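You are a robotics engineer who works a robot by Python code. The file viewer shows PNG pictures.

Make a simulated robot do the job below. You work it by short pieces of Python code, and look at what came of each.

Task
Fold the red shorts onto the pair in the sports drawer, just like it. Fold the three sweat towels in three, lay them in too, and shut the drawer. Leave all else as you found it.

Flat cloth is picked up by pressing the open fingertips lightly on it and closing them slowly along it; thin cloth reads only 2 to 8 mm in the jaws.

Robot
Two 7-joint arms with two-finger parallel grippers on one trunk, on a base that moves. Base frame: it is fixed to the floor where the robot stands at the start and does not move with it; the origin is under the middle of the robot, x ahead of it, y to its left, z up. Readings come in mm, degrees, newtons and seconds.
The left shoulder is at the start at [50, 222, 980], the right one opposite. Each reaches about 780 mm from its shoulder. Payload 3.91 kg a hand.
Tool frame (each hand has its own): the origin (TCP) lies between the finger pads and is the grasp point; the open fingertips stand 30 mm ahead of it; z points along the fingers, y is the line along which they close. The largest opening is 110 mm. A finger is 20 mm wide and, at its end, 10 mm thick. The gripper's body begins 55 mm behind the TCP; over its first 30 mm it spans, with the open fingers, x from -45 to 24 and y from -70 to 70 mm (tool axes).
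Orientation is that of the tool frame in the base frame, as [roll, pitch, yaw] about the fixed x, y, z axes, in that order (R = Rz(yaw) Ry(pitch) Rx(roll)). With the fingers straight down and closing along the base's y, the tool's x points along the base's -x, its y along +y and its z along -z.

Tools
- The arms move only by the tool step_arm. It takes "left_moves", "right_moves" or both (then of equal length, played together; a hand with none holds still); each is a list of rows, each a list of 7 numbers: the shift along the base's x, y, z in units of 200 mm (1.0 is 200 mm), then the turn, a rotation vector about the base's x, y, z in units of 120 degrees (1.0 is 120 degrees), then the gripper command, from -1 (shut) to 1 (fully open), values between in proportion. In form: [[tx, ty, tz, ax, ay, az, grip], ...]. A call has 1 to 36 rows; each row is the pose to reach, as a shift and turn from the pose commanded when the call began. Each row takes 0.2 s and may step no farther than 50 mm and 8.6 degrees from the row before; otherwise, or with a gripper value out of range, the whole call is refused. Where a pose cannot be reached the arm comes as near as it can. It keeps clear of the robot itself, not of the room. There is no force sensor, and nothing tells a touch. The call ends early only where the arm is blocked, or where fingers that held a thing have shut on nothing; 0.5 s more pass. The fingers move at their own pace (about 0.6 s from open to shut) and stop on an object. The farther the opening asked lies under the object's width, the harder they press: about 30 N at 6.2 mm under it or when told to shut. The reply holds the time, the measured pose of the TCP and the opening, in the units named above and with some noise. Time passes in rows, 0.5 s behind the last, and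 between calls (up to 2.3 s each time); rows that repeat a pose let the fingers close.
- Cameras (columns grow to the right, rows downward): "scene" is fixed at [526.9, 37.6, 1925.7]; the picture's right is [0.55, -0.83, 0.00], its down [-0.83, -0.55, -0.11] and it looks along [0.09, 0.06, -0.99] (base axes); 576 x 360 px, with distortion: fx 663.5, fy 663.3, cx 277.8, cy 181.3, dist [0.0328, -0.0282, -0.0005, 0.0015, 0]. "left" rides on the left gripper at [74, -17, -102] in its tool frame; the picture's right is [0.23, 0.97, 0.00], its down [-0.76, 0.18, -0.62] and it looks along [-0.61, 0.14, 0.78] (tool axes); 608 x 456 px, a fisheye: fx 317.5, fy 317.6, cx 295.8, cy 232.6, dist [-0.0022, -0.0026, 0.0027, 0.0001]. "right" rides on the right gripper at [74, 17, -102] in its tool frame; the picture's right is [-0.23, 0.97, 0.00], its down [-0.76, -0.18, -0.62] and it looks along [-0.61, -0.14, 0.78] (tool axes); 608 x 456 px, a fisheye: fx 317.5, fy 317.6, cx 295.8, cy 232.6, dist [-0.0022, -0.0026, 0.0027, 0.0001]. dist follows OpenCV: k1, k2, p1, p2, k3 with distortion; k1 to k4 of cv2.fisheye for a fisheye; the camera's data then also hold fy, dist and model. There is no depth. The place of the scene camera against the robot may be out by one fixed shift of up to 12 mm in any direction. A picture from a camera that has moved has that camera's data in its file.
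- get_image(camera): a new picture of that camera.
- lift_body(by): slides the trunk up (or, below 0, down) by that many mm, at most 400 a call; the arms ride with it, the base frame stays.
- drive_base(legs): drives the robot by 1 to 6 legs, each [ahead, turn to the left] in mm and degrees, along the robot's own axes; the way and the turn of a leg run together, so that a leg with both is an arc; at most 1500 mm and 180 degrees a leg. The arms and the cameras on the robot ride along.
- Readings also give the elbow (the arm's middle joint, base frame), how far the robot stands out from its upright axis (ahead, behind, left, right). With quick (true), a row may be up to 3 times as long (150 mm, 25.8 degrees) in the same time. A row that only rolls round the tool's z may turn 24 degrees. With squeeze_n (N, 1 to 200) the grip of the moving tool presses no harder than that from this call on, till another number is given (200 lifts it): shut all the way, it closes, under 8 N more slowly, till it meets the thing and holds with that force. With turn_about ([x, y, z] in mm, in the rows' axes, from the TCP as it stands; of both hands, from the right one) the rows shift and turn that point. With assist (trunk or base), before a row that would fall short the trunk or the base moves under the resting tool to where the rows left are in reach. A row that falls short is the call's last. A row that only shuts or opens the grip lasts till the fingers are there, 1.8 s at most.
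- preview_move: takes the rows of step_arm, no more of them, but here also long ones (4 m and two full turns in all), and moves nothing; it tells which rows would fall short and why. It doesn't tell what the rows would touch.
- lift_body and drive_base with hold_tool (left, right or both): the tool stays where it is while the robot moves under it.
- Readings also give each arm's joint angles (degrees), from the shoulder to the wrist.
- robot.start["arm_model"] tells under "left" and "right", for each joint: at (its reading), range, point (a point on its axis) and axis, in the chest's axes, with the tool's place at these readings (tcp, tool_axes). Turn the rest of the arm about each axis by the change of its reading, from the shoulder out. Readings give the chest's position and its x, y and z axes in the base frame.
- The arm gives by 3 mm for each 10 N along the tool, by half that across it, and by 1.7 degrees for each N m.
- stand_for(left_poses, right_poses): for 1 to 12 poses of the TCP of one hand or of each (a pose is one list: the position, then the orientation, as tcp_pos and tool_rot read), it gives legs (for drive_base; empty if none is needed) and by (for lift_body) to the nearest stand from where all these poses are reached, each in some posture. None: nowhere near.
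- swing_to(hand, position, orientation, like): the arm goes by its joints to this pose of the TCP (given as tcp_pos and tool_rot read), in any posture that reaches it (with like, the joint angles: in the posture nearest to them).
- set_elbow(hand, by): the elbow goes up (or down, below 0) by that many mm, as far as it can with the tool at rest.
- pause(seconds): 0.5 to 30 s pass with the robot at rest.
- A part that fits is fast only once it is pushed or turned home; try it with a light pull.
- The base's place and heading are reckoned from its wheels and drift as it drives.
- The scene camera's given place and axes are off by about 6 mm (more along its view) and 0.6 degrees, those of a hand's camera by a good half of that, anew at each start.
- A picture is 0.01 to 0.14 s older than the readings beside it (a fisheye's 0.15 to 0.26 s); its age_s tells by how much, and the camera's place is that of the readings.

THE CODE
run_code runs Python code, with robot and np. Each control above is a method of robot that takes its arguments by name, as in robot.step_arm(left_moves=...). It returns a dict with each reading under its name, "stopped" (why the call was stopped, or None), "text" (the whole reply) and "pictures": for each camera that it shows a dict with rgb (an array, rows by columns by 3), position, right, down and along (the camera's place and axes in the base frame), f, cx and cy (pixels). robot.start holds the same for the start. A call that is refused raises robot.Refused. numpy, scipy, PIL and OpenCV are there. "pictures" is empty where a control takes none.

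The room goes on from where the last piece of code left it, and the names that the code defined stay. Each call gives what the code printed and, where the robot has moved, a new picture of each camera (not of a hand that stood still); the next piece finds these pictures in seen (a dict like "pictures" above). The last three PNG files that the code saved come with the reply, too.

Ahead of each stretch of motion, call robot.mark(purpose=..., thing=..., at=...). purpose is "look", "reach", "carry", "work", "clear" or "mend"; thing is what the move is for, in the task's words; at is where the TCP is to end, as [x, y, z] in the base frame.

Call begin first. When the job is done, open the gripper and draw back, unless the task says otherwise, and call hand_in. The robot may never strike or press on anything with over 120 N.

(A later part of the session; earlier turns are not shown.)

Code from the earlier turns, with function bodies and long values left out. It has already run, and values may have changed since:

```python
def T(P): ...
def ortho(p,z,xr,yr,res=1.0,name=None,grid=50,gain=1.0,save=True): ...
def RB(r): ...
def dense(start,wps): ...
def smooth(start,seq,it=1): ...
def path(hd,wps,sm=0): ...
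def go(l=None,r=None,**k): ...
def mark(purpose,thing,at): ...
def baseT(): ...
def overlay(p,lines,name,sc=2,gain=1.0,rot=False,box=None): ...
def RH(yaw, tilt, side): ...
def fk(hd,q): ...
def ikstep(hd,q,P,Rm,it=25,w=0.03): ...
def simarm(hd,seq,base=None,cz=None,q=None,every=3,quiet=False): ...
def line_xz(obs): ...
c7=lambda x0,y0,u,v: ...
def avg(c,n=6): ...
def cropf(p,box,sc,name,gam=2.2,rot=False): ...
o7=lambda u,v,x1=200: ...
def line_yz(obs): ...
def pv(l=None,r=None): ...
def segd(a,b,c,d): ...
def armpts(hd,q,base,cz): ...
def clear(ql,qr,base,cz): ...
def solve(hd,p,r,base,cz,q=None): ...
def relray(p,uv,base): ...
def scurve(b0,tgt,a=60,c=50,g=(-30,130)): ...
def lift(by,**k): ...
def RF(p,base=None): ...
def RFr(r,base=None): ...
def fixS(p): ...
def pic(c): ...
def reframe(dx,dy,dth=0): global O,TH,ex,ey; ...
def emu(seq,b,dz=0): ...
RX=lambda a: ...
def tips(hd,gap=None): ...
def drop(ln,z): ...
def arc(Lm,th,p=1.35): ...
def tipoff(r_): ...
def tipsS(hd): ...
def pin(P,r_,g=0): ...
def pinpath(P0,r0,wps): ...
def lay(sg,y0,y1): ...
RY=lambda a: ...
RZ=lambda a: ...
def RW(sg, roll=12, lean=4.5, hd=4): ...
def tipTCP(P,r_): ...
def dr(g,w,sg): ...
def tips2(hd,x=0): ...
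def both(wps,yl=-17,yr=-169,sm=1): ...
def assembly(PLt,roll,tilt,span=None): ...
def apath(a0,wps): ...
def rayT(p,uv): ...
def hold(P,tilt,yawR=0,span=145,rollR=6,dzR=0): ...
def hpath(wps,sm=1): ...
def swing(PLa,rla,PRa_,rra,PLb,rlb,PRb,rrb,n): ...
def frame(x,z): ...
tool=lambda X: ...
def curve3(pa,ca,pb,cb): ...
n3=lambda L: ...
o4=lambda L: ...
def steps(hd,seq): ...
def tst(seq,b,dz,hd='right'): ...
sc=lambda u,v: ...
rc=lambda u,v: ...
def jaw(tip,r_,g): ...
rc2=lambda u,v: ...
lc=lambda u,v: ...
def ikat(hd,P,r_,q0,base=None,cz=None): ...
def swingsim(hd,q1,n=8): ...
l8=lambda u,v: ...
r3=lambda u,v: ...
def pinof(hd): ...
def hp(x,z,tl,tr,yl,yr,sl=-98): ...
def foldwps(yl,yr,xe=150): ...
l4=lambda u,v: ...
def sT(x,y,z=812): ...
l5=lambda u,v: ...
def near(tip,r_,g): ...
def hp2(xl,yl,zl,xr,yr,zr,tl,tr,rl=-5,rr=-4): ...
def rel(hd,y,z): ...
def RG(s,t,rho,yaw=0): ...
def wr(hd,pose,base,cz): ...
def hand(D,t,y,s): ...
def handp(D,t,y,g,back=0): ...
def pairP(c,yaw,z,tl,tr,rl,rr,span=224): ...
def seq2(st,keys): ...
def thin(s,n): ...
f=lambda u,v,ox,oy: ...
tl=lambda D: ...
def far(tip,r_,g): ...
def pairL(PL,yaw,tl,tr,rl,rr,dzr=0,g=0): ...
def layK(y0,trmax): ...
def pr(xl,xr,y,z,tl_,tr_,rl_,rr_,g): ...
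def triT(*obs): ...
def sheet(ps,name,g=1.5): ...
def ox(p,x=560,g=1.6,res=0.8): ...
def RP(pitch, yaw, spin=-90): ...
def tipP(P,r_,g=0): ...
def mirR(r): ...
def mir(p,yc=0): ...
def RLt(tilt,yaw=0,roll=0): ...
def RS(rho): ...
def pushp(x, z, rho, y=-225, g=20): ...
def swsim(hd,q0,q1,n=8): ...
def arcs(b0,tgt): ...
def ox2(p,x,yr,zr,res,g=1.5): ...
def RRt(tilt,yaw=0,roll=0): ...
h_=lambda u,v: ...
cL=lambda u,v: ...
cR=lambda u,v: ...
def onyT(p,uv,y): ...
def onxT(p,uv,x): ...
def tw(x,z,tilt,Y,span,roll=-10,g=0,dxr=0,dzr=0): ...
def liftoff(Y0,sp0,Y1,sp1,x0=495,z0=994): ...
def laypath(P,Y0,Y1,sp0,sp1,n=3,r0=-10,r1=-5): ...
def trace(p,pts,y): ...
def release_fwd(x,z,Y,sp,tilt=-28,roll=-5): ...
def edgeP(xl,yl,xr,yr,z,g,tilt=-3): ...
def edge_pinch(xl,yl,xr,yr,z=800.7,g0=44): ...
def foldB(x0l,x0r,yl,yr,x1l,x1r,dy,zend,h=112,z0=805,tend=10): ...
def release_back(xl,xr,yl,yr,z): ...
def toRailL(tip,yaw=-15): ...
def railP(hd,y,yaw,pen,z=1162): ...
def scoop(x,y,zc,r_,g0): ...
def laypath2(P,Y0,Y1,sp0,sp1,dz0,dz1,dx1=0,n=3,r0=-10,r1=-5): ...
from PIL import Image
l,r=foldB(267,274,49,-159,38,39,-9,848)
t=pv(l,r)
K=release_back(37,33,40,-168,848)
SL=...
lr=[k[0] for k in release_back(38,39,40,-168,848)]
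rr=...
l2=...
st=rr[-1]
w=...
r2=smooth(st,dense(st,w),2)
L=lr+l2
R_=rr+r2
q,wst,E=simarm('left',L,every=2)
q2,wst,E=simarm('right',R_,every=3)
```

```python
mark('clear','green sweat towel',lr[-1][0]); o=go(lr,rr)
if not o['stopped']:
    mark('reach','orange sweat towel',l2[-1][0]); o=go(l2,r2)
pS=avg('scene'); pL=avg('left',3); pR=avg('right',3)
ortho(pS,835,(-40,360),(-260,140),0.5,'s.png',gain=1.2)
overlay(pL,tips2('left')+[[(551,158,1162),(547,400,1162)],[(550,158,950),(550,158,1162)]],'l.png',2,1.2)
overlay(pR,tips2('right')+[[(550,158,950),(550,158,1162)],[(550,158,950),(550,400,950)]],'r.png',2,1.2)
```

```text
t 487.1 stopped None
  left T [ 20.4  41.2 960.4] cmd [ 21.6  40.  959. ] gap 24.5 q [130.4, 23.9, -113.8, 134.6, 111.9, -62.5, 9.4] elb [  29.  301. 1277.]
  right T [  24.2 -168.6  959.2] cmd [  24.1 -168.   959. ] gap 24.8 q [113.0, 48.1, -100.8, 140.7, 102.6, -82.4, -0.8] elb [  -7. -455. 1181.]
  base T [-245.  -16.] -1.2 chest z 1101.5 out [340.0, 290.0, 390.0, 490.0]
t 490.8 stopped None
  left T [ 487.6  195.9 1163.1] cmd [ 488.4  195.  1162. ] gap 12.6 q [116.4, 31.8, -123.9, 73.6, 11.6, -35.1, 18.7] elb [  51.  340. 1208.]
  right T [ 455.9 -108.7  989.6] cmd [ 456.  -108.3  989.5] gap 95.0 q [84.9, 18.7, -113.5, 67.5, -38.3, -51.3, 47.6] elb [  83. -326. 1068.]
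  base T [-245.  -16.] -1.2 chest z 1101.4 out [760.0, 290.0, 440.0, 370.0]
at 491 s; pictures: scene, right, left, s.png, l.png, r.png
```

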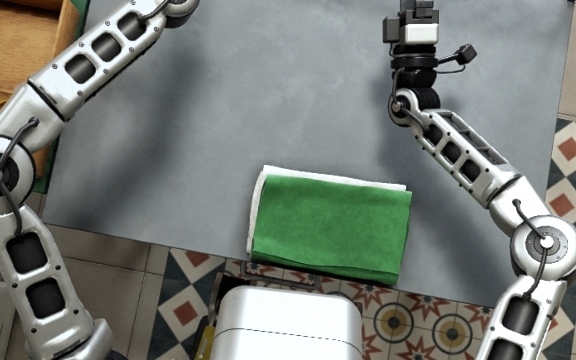

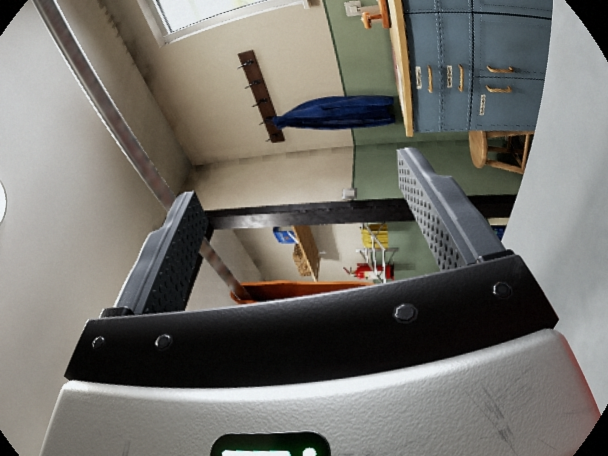

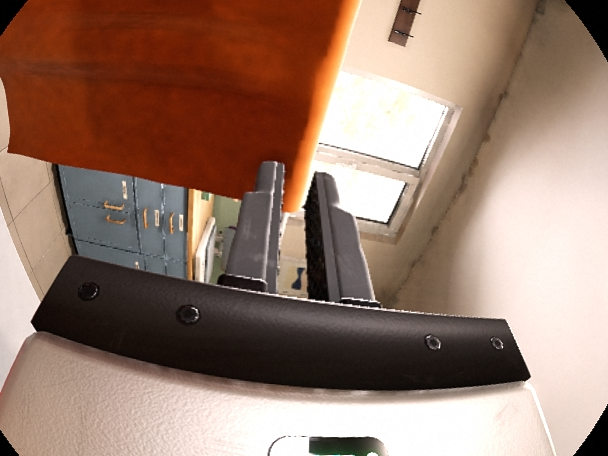

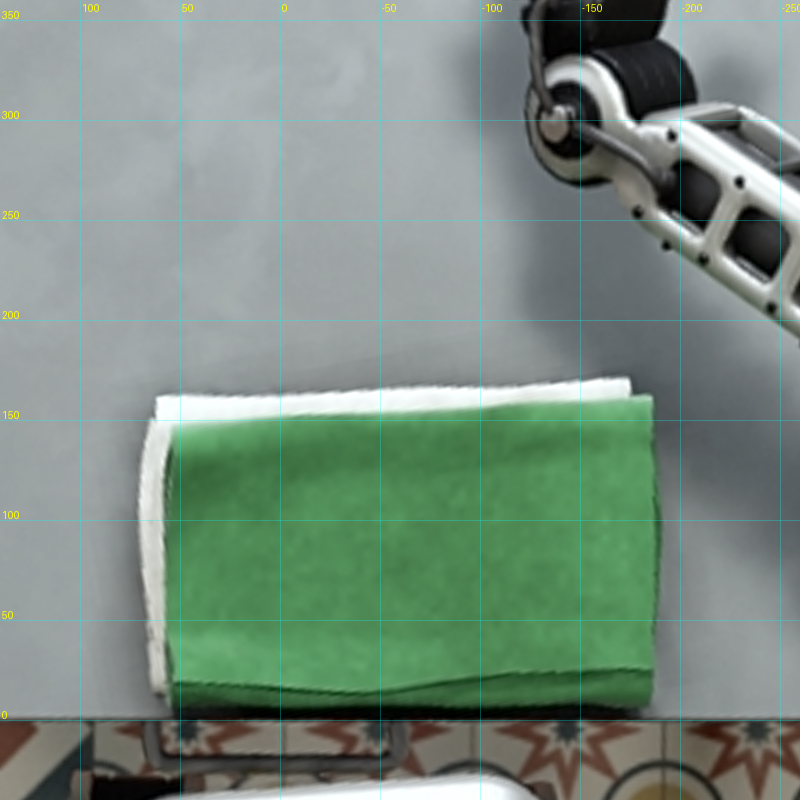

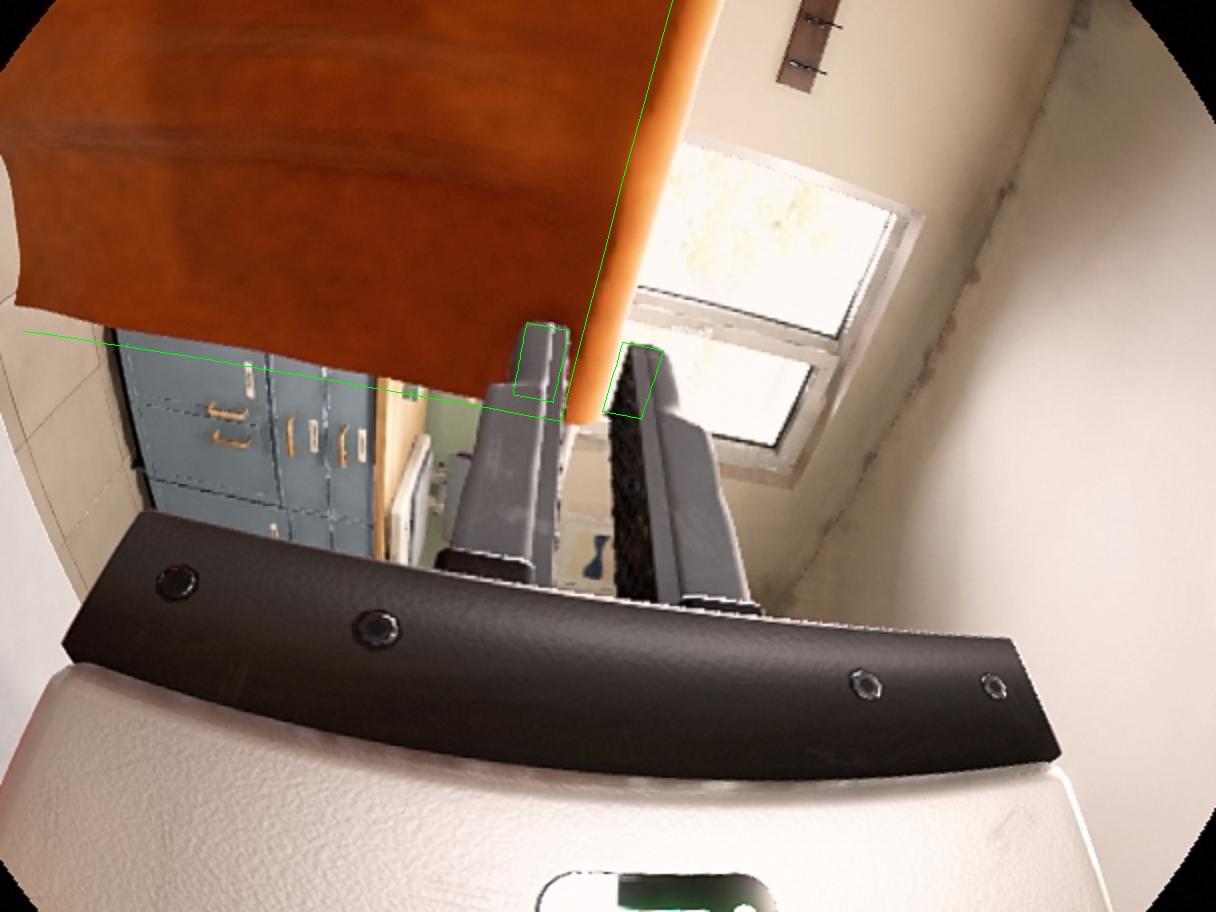

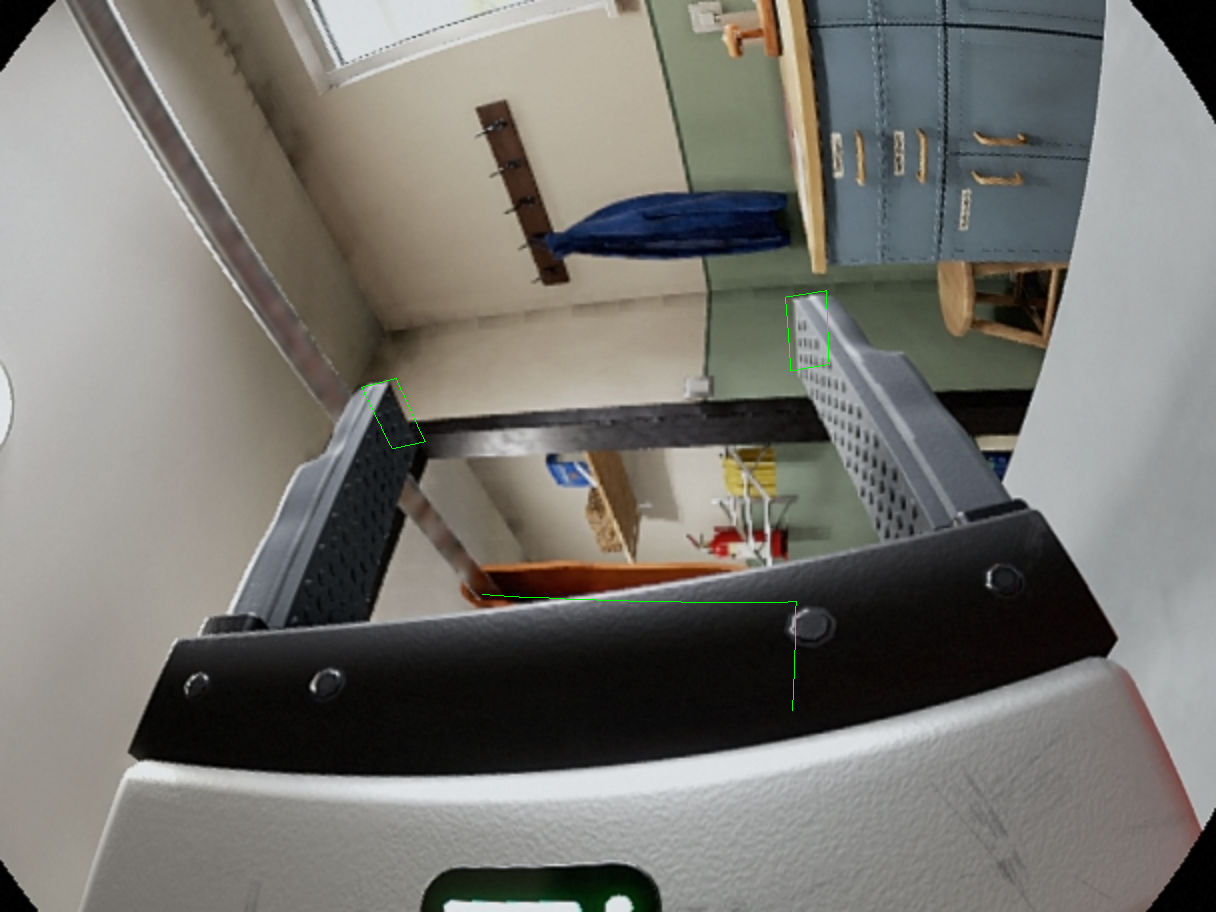

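```python
ap=[railP('left',193,0,p) for p in(-14,-3,3)]
ys=193-(193+76)*(0.5-0.5*np.cos(np.pi*np.linspace(0,1,14)[1:]))*0.55-(193+76)*np.linspace(0,1,14)[1:]*0.45
SL=[railP('left',y,np.interp(y,[-76,193],[21,0]),2.5) for y in ys]
print(ys.round(0),steps('left',ap+SL)); t=pv(ap+SL,None); print(t[:300])
if 'every row' in t:
    mark('reach','orange sweat towel',ap[-1][0]); o=go(ap)
    if not o['stopped']:
        mark('carry','orange sweat towel',SL[-1][0]); o=go(SL)
pS=avg('scene'); pL=avg('left',3); pR=avg('right',3)
Image.fromarray(pR['rgb']).resize((1216,912)).save('r.png')
```

```text
[182. 166. 146. 124.  99.  72.  45.  18.  -7. -29. -49. -65. -76.] (np.float64(26.1), np.float64(2.1))
every row is in reach
t 491.7 stopped None
  left T [ 520.2  193.7 1163.2] cmd [ 521.4  193.  1162. ] gap 12.6 q [112.5, 26.1, -123.0, 60.8, 13.3, -29.1, 17.6] elb [  70.  312. 1196.]
  right T [ 455.7 -108.9  989.7] cmd [ 456.  -108.3  989.5] gap 95.0 q [84.9, 18.8, -113.5, 67.7, -38.0, -51.3, 47.4] elb [  83. -326. 1068.]
  base T [-245.  -16.] -1.2 chest z 1101.4 out [790.0, 290.0, 410.0, 370.0]
t 495.0 stopped None
  left T [ 519.9  -65.1 1162.9] cmd [ 522.2  -65.2 1162. ] gap 12.6 q [105.2, -5.5, -121.1, 32.7, 20.9, -13.6, 14.8] elb [  94.  150. 1169.]
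  right T [ 456.4 -108.7  989.9] cmd [ 456.  -108.3  989.5] gap 95.0 q [84.9, 18.6, -113.5, 67.4, -38.1, -51.2, 47.5] elb [  83. -326. 1068.]
  base T [-245.  -16.] -1.2 chest z 1101.7 out [800.0, 290.0, 290.0, 370.0]
at 495 s; pictures: scene, left, r.png
```

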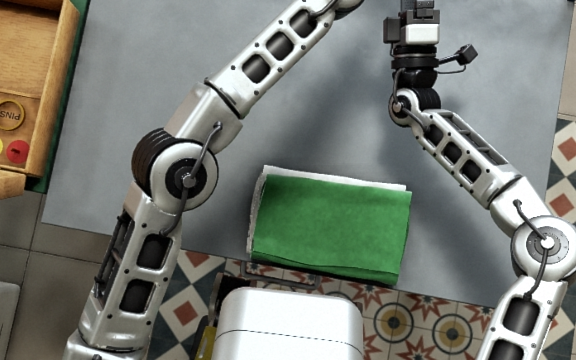

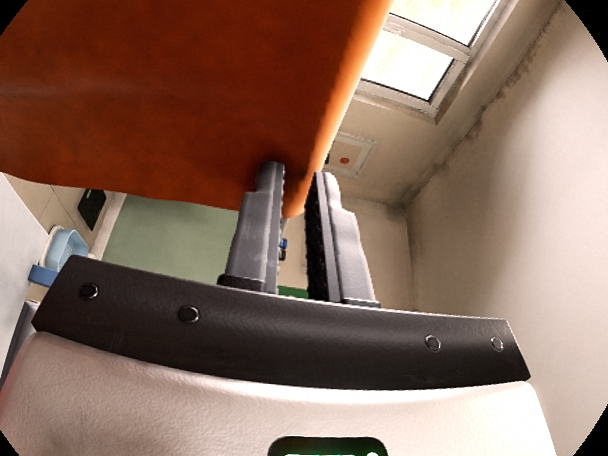

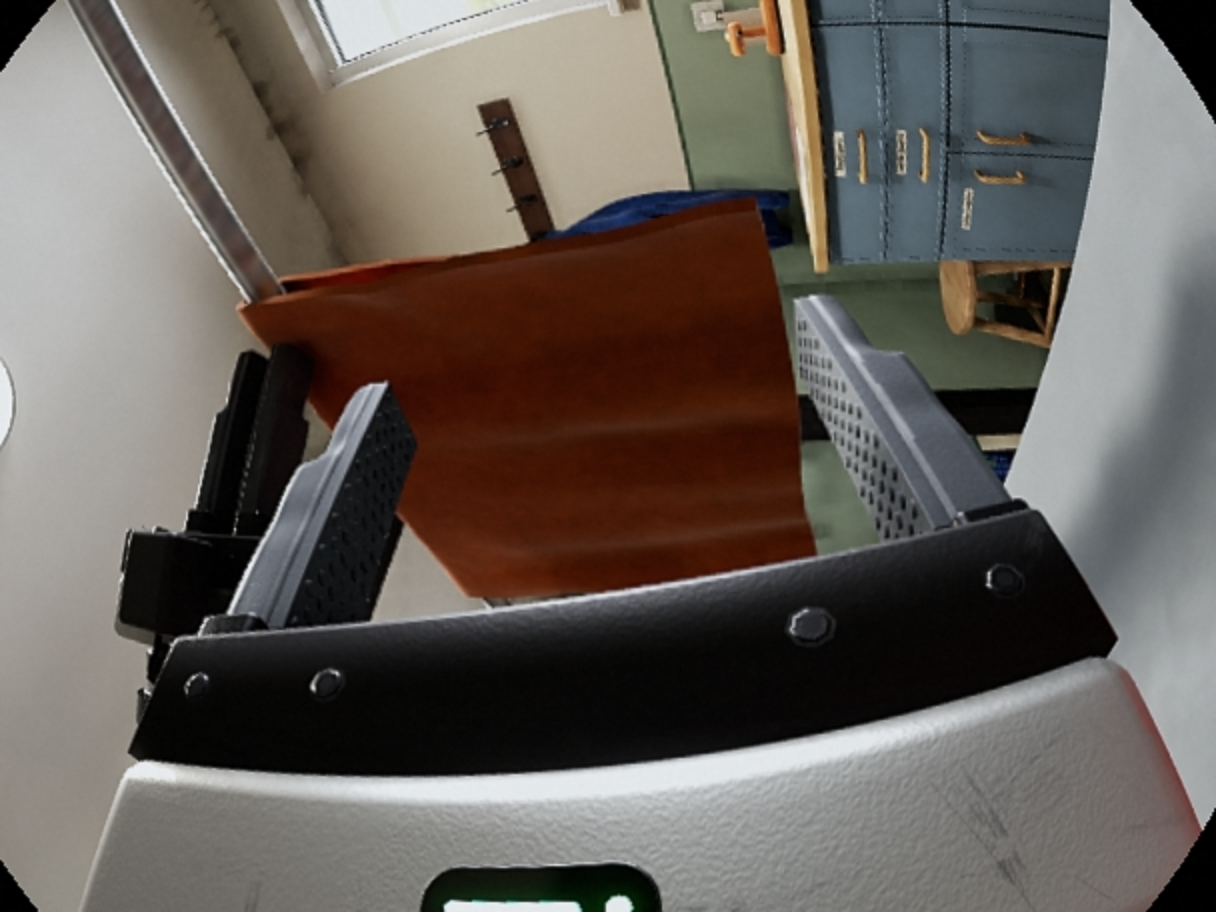

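```python
l=path('left',[(*railP('left',-70,20,-16),1),(np.array([480,20,1130.]),RLt(94,-10),50,3),(*jaw((495,100,950),RLt(103,-10),95),5)],1)
print(steps('left',l)); t=pv(l,None); print(t[:300]); q,w_,E=simarm('left',l,every=2); print(E[:,1].max())
if 'every row' in t:
    mark('reach','orange sweat towel',l[-1][0]); o=go(l)
pL=avg('left',4); pR=avg('right',4)
a=ox2(pL,550,(-160,200),(900,1200),0.6,1.6); b=ox2(pR,550,(-160,200),(900,1200),0.6,1.6)
Image.fromarray(np.hstack([a,b])).save('s.png')
cropf(pL,(0,0,608,456),2,'l.png',1.6); cropf(pR,(0,0,608,456),2,'r.png',1.6)
```

```text
(np.float64(33.4), np.float64(3.6))
every row is in reach
0 [ 506.  -54. 1159.] [ 105.    1. -113.   45.   15.  -22.   13.] err 0 0 elb [  99.  185. 1172.]
2 [ 488.   -7. 1141.] [ 101.   12. -104.   62.    3.  -37.   12.] err 0 0 elb [ 101.  242. 1152.]
4 [ 475.   37. 1102.] [ 93.  20. -98.  72. -10. -44.  15.] err 0 0 elb [  97.  284. 1112.]
6 [ 465.   72. 1046.] [ 82.  26. -94.  75. -29. -44.  23.] err 0 0 elb [  85.  312. 1062.]
8 [456. 107. 990.] [ 72.  29. -90.  73. -47. -45.  35.] err 0 0 elb [  68.  329. 1018.]
328.80327440119976
t 497.7 stopped None
  left T [454.5 107.8 990. ] cmd [455.7 106.9 989.5] gap 95.4 q [88.4, 26.4, -119.0, 73.7, -37.0, -55.1, 50.1] elb [  85.  312. 1083.]
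  right T [ 456.4 -108.9  990. ] cmd [ 456.  -108.3  989.5] gap 95.0 q [85.0, 18.7, -113.5, 67.5, -38.0, -51.2, 47.4] elb [  83. -326. 1068.]
  base T [-245.  -16.] -1.2 chest z 1101.0 out [750.0, 290.0, 410.0, 370.0]
at 498 s; pictures: scene, left, s.png, l.png, r.png
```

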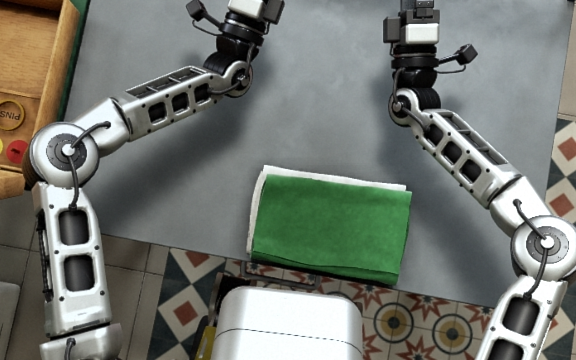

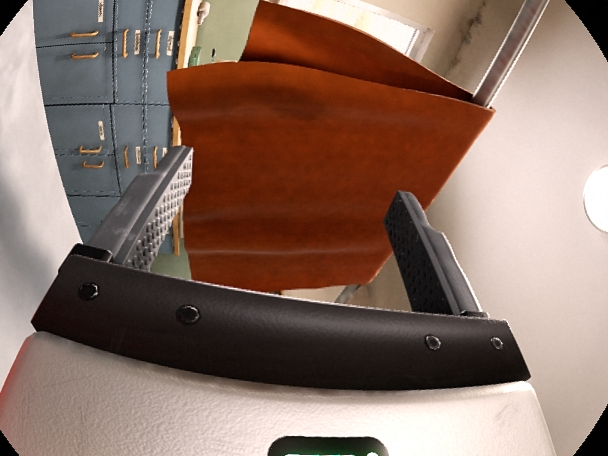

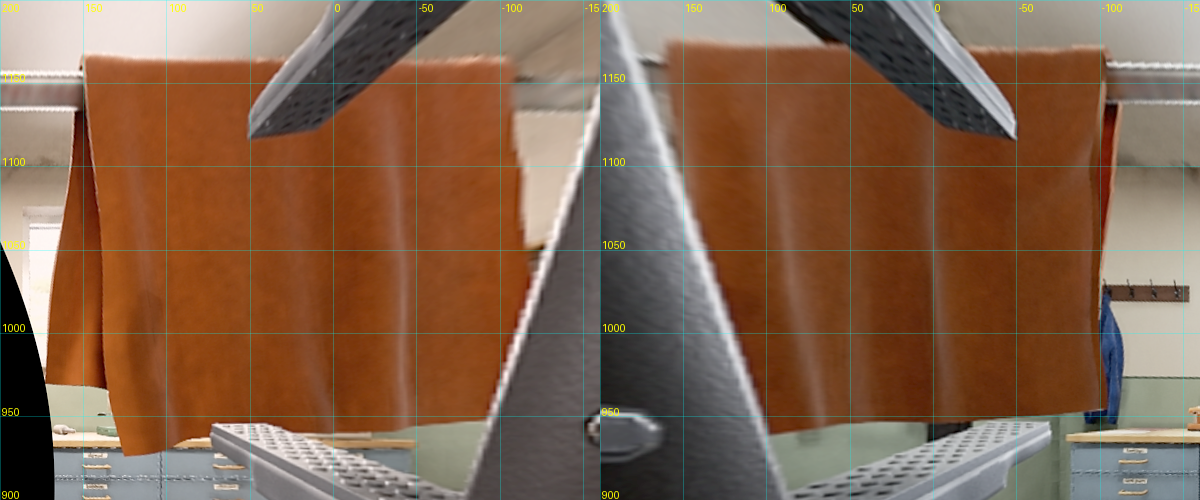

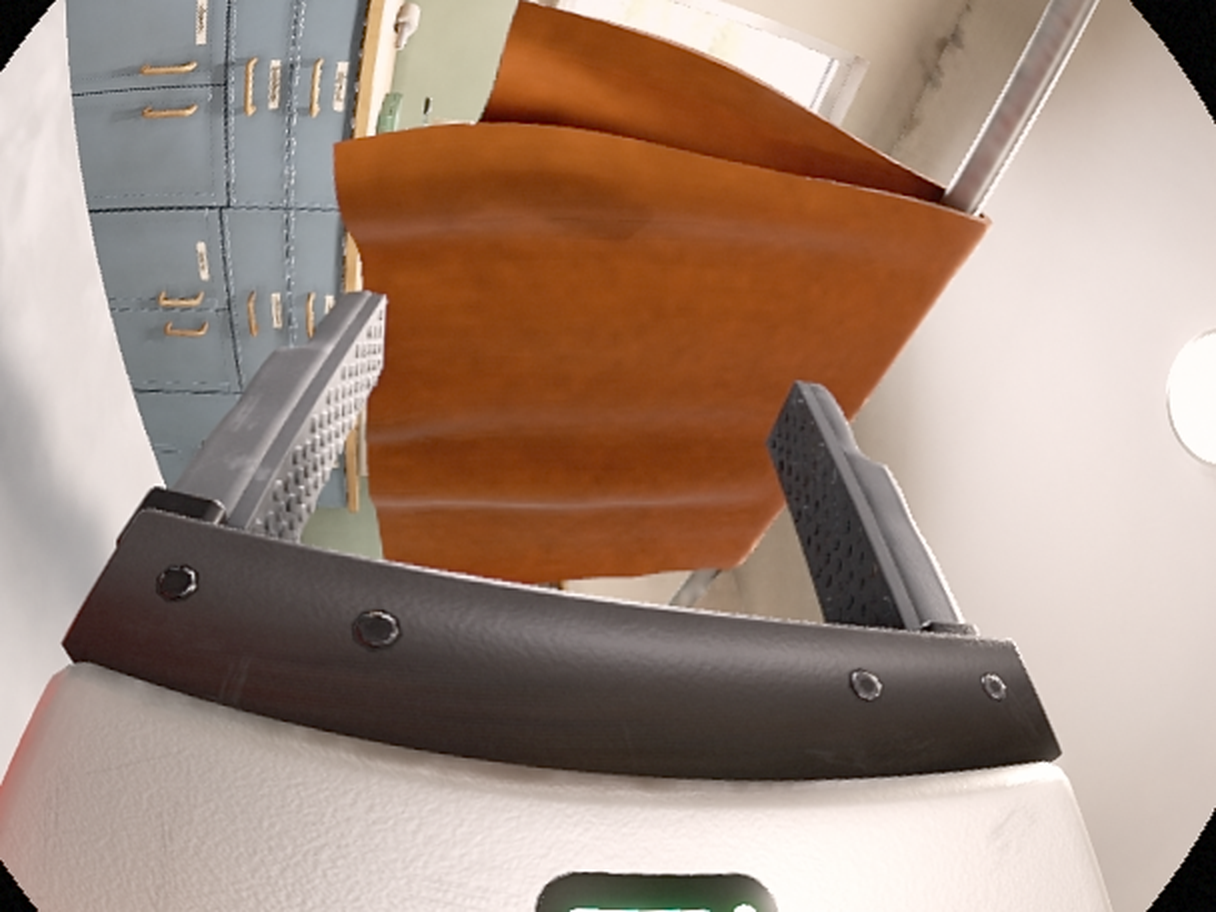

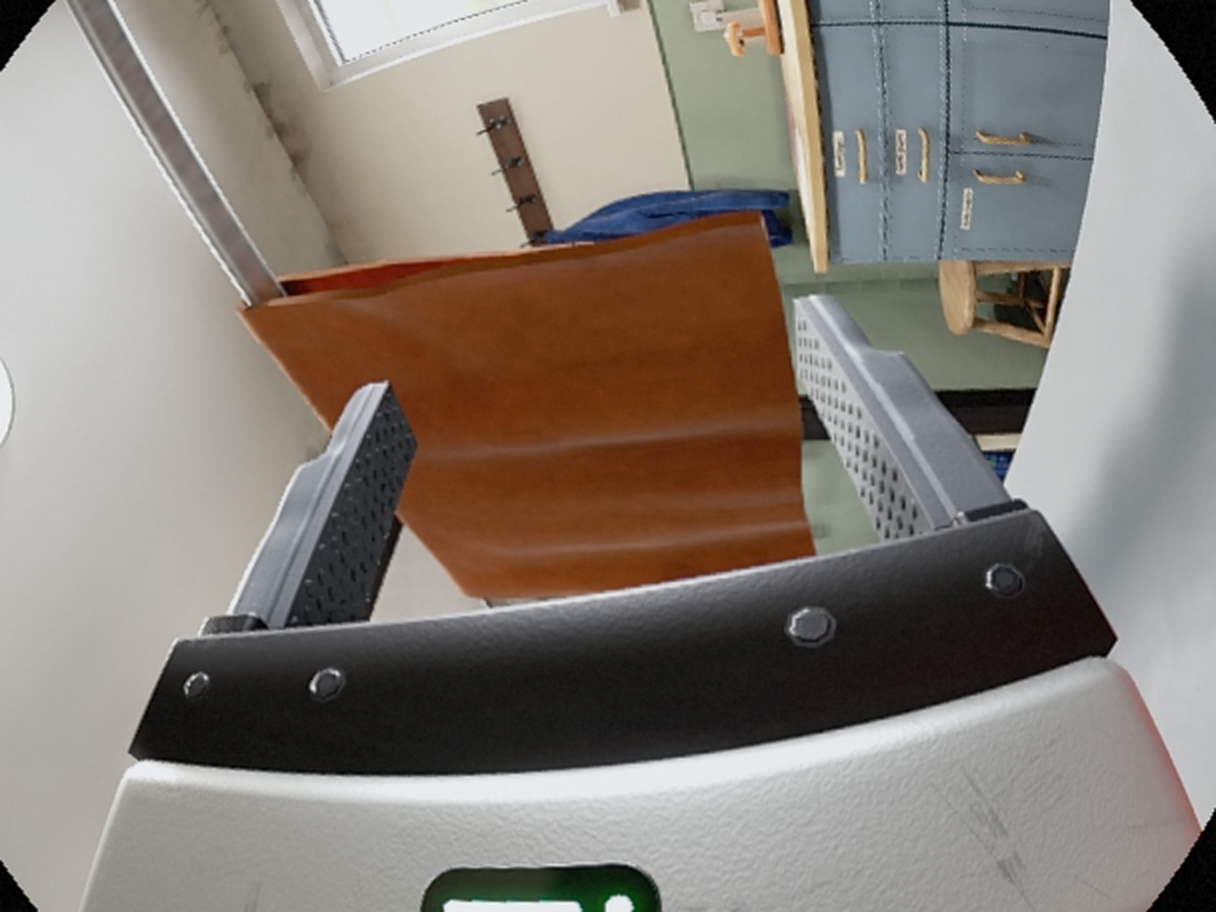

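```python
pL0,pR0=pL,pR
print(T(pL['position']).round(0),T(pR['position']).round(0))
l=path('left',[(*jaw((517,104,921),RLt(105,-11),97),2)]); r=path('right',[(*jaw((520,-80,944),RRt(105,-12),97),2)])
mark('reach','orange sweat towel',l[-1][0]); o=go(l,r)
pL=avg('left',4); pR=avg('right',4)
a=ox2(pL,550,(-160,200),(900,1200),0.6,1.6); b=ox2(pR,550,(-160,200),(900,1200),0.6,1.6)
Image.fromarray(np.hstack([a,b])).save('s.png')
cropf(pL,(0,0,608,456),2,'l.png',1.6); cropf(pR,(0,0,608,456),2,'r.png',1.6)
```

```text
[374. 197. 950.] [ 379. -201.  951.]
t 498.7 stopped None
  left T [475.2 112.4 960.7] cmd [476.2 111.9 960.1] gap 95.4 q [82.7, 21.8, -118.8, 61.0, -45.1, -53.5, 59.4] elb [  90.  290. 1056.]
  right T [479.4 -89.2 983. ] cmd [479.4 -88.6 983.1] gap 97.9 q [81.6, 10.9, -112.7, 53.8, -42.9, -48.9, 53.2] elb [  89. -287. 1050.]
  base T [-245.  -16.] -1.2 chest z 1101.0 out [770.0, 290.0, 390.0, 330.0]
at 499 s; pictures: scene, right, left, s.png, l.png, r.png
```

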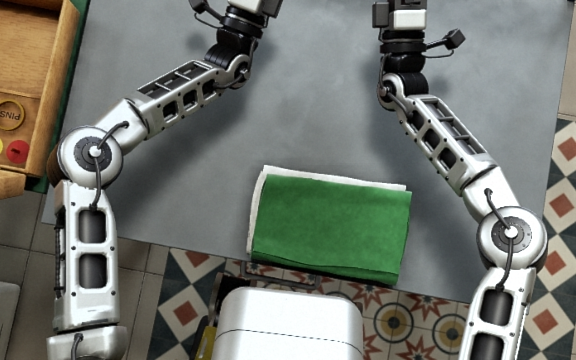

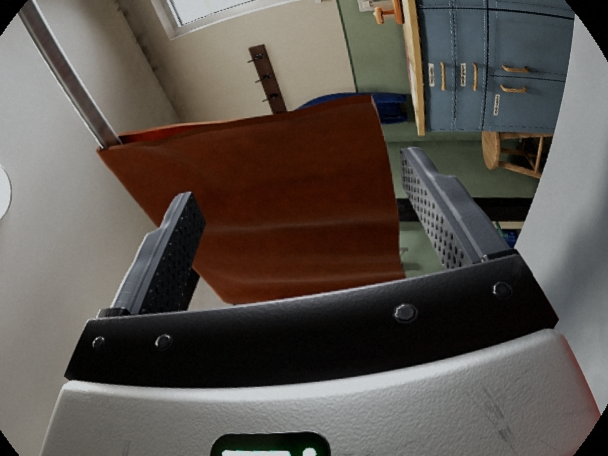

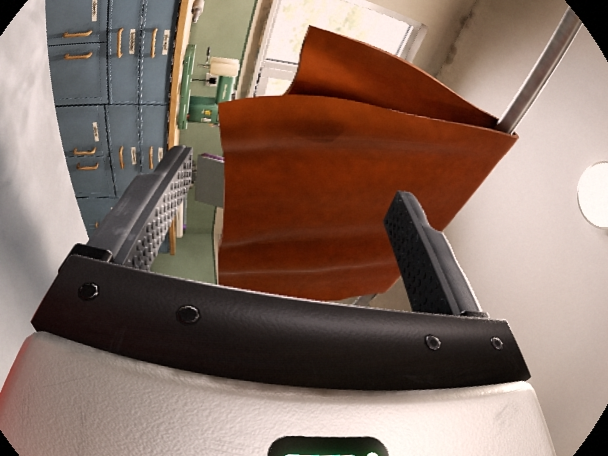

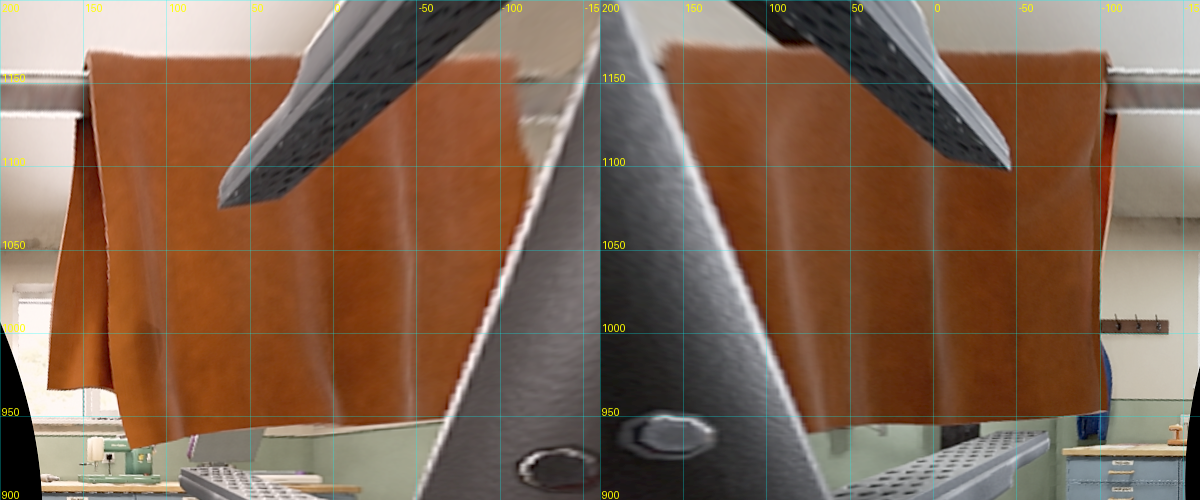

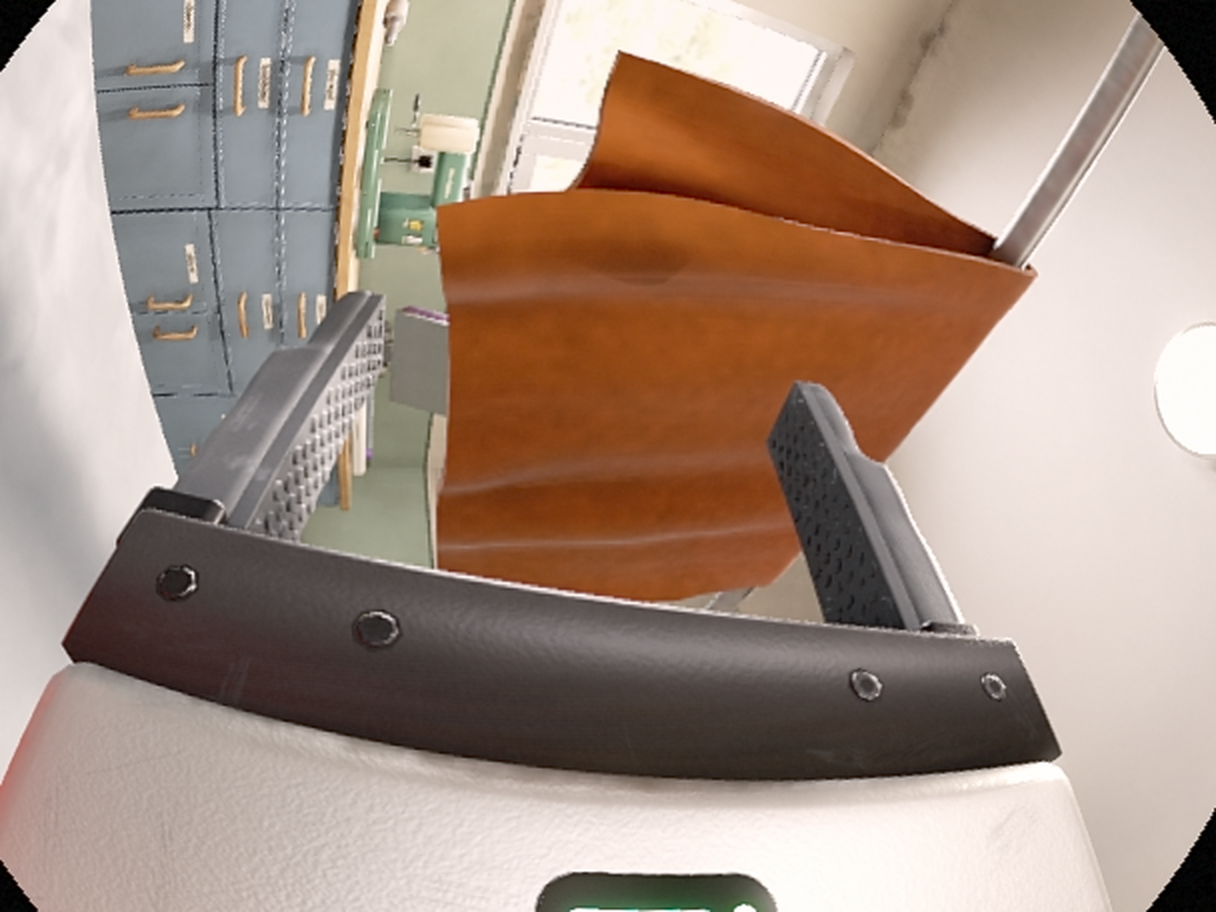

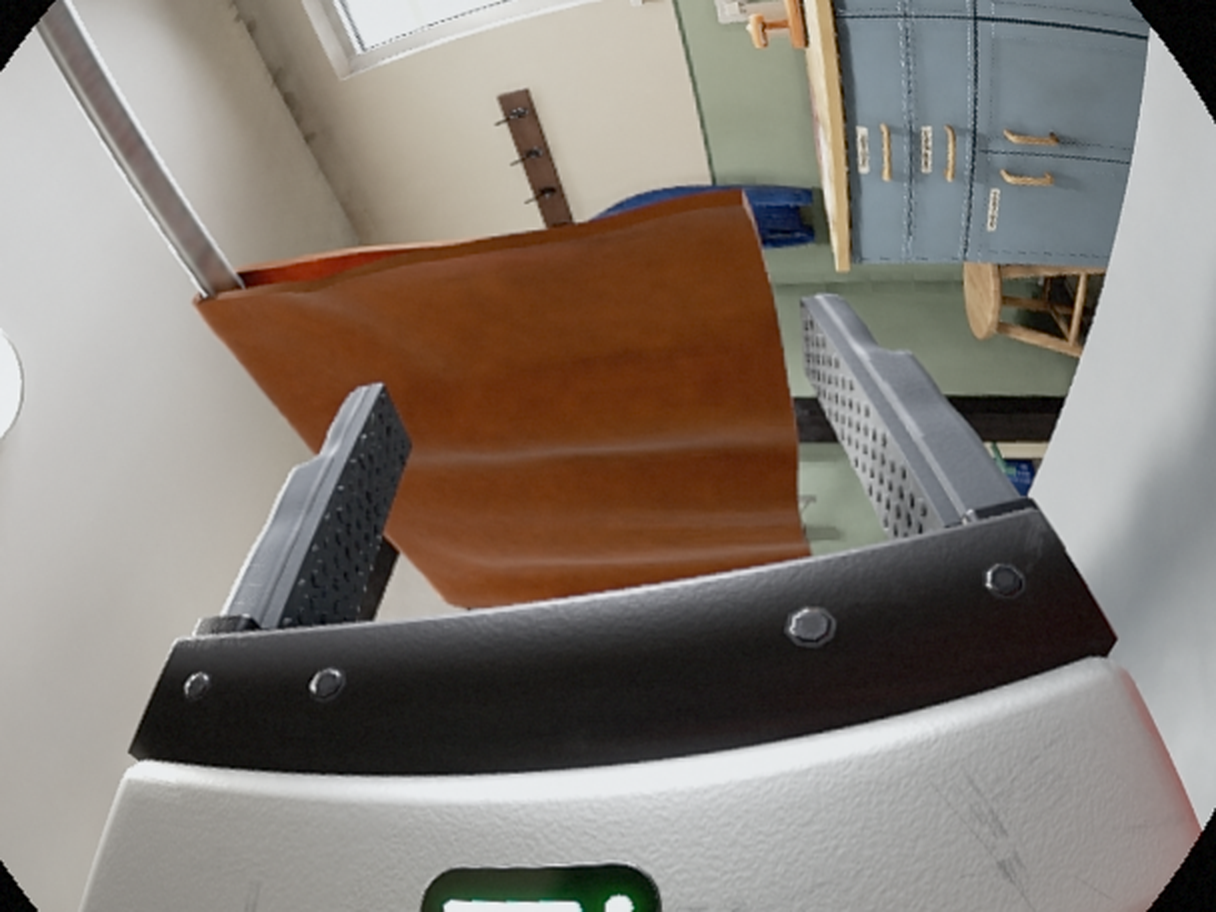

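```python
h=lambda u,v:((u+.5)/2-.5,(v+.5)/2-.5)
print('left corner',triT((pL0,h(335,143)),(pL,h(438,206))))
print('right corner',triT((pR0,h(761,212)),(pR,h(743,191))))
print('ridge L', triT((pL0,h(359,250)),(pL,h(447,304))))
print('ridge mid', triT((pL,h(440,495)),(pR,h(807,552))), triT((pL,h(437,549)),(pR,h(798,447))))
for x in(535,545,555,565):
    print(x,onxT(pL,h(438,206),x).round(0),onxT(pL0,h(335,143),x).round(0),onxT(pR,h(743,191),x).round(0),onxT(pR0,h(761,212),x).round(0))
cropf(pR,(300,70,420,190),8,'r.png',2.0); cropf(pL,(170,70,290,190),8,'l.png',1.6)
```

```text
left corner (array([528., 134., 930.]), [0.6, 0.6])
right corner (array([559., -99., 954.]), [0.4, 0.4])
ridge L (array([542.,  95., 937.]), [0.3, 0.3])
ridge mid (array([525.,  29., 941.]), [0.3, 0.3]) (array([534., -21., 944.]), [0.0, 0.0])
535 [535. 130. 930.] [535. 132. 929.] [ 535. -112.  952.] [ 535. -112.  954.]
545 [545. 125. 931.] [545. 128. 928.] [ 545. -106.  953.] [ 545. -106.  954.]
555 [555. 119. 932.] [555. 124. 926.] [ 555. -101.  954.] [ 555. -100.  955.]
565 [565. 114. 933.] [565. 120. 925.] [565. -96. 955.] [565. -95. 955.]
at 499 s; pictures: r.png, l.png
```

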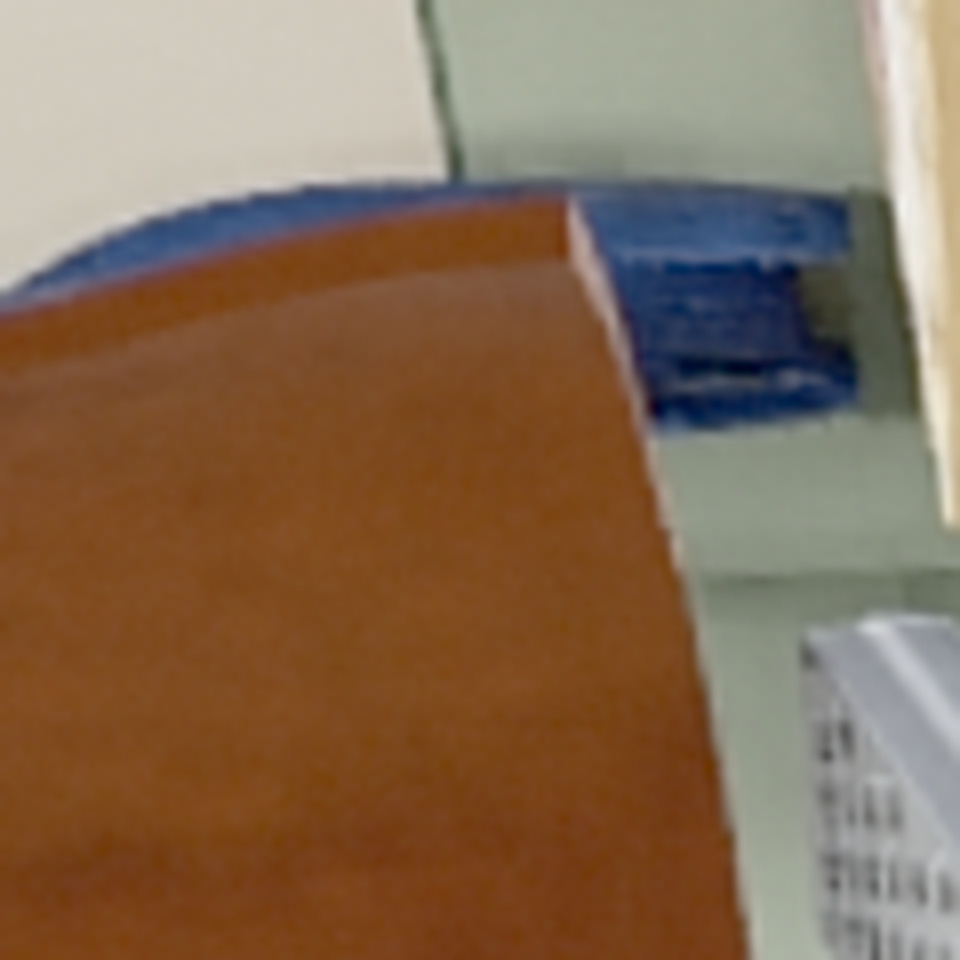

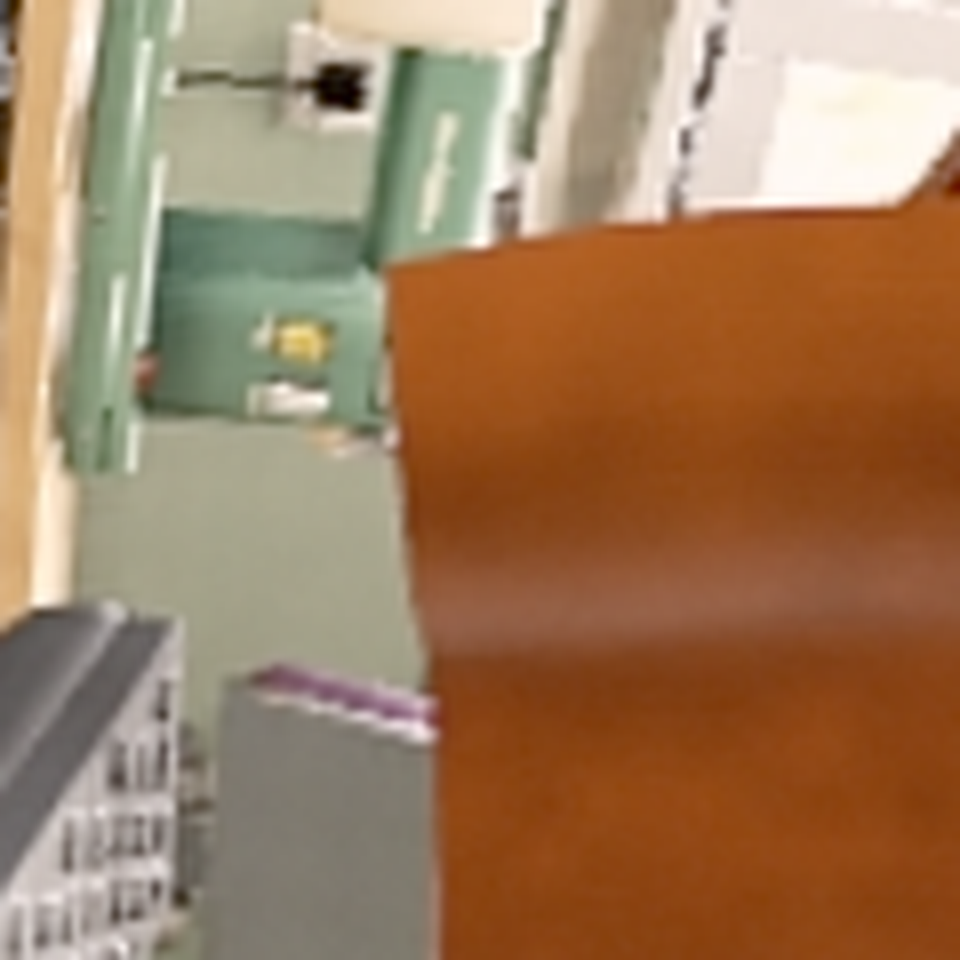

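```python
rl=RLt(105,-11); rr_=RRt(105,-12)
l=[jaw((546,110,923),rl,97)]+scoop(554,110,938,rl,97)
r=[jaw((556,-80,943),rr_,97)]+scoop(567,-80,956,rr_,97)
print(steps('left',l),steps('right',r)); t=pv(l,r); print(t[:300])
if 'every row' in t:
    mark('reach','orange sweat towel',l[-1][0]); o=go(l,r)
pL=avg('left',3); pR=avg('right',3)
cropf(pL,(100,0,520,340),2,'l.png',1.6); cropf(pR,(100,0,520,340),2,'r.png',1.8)
```

```text
(np.float64(29.7), np.float64(0.0)) (np.float64(36.0), np.float64(0.0))
every row is in reach
t 500.9 stopped None
  left T [467.  117.7 985.6] cmd [467.7 116.7 984.5] gap 45.7 q [86.2, 25.5, -118.3, 67.9, -42.6, -53.4, 55.6] elb [  86.  308. 1073.]
  right T [ 480.7  -87.3 1003.1] cmd [ 480.8  -87.3 1002.5] gap 46.4 q [83.9, 11.6, -112.1, 55.9, -39.9, -48.1, 50.5] elb [  91. -291. 1062.]
  base T [-245.  -16.] -1.2 chest z 1101.2 out [770.0, 290.0, 410.0, 340.0]
at 501 s; pictures: scene, right, left, l.png, r.png
```

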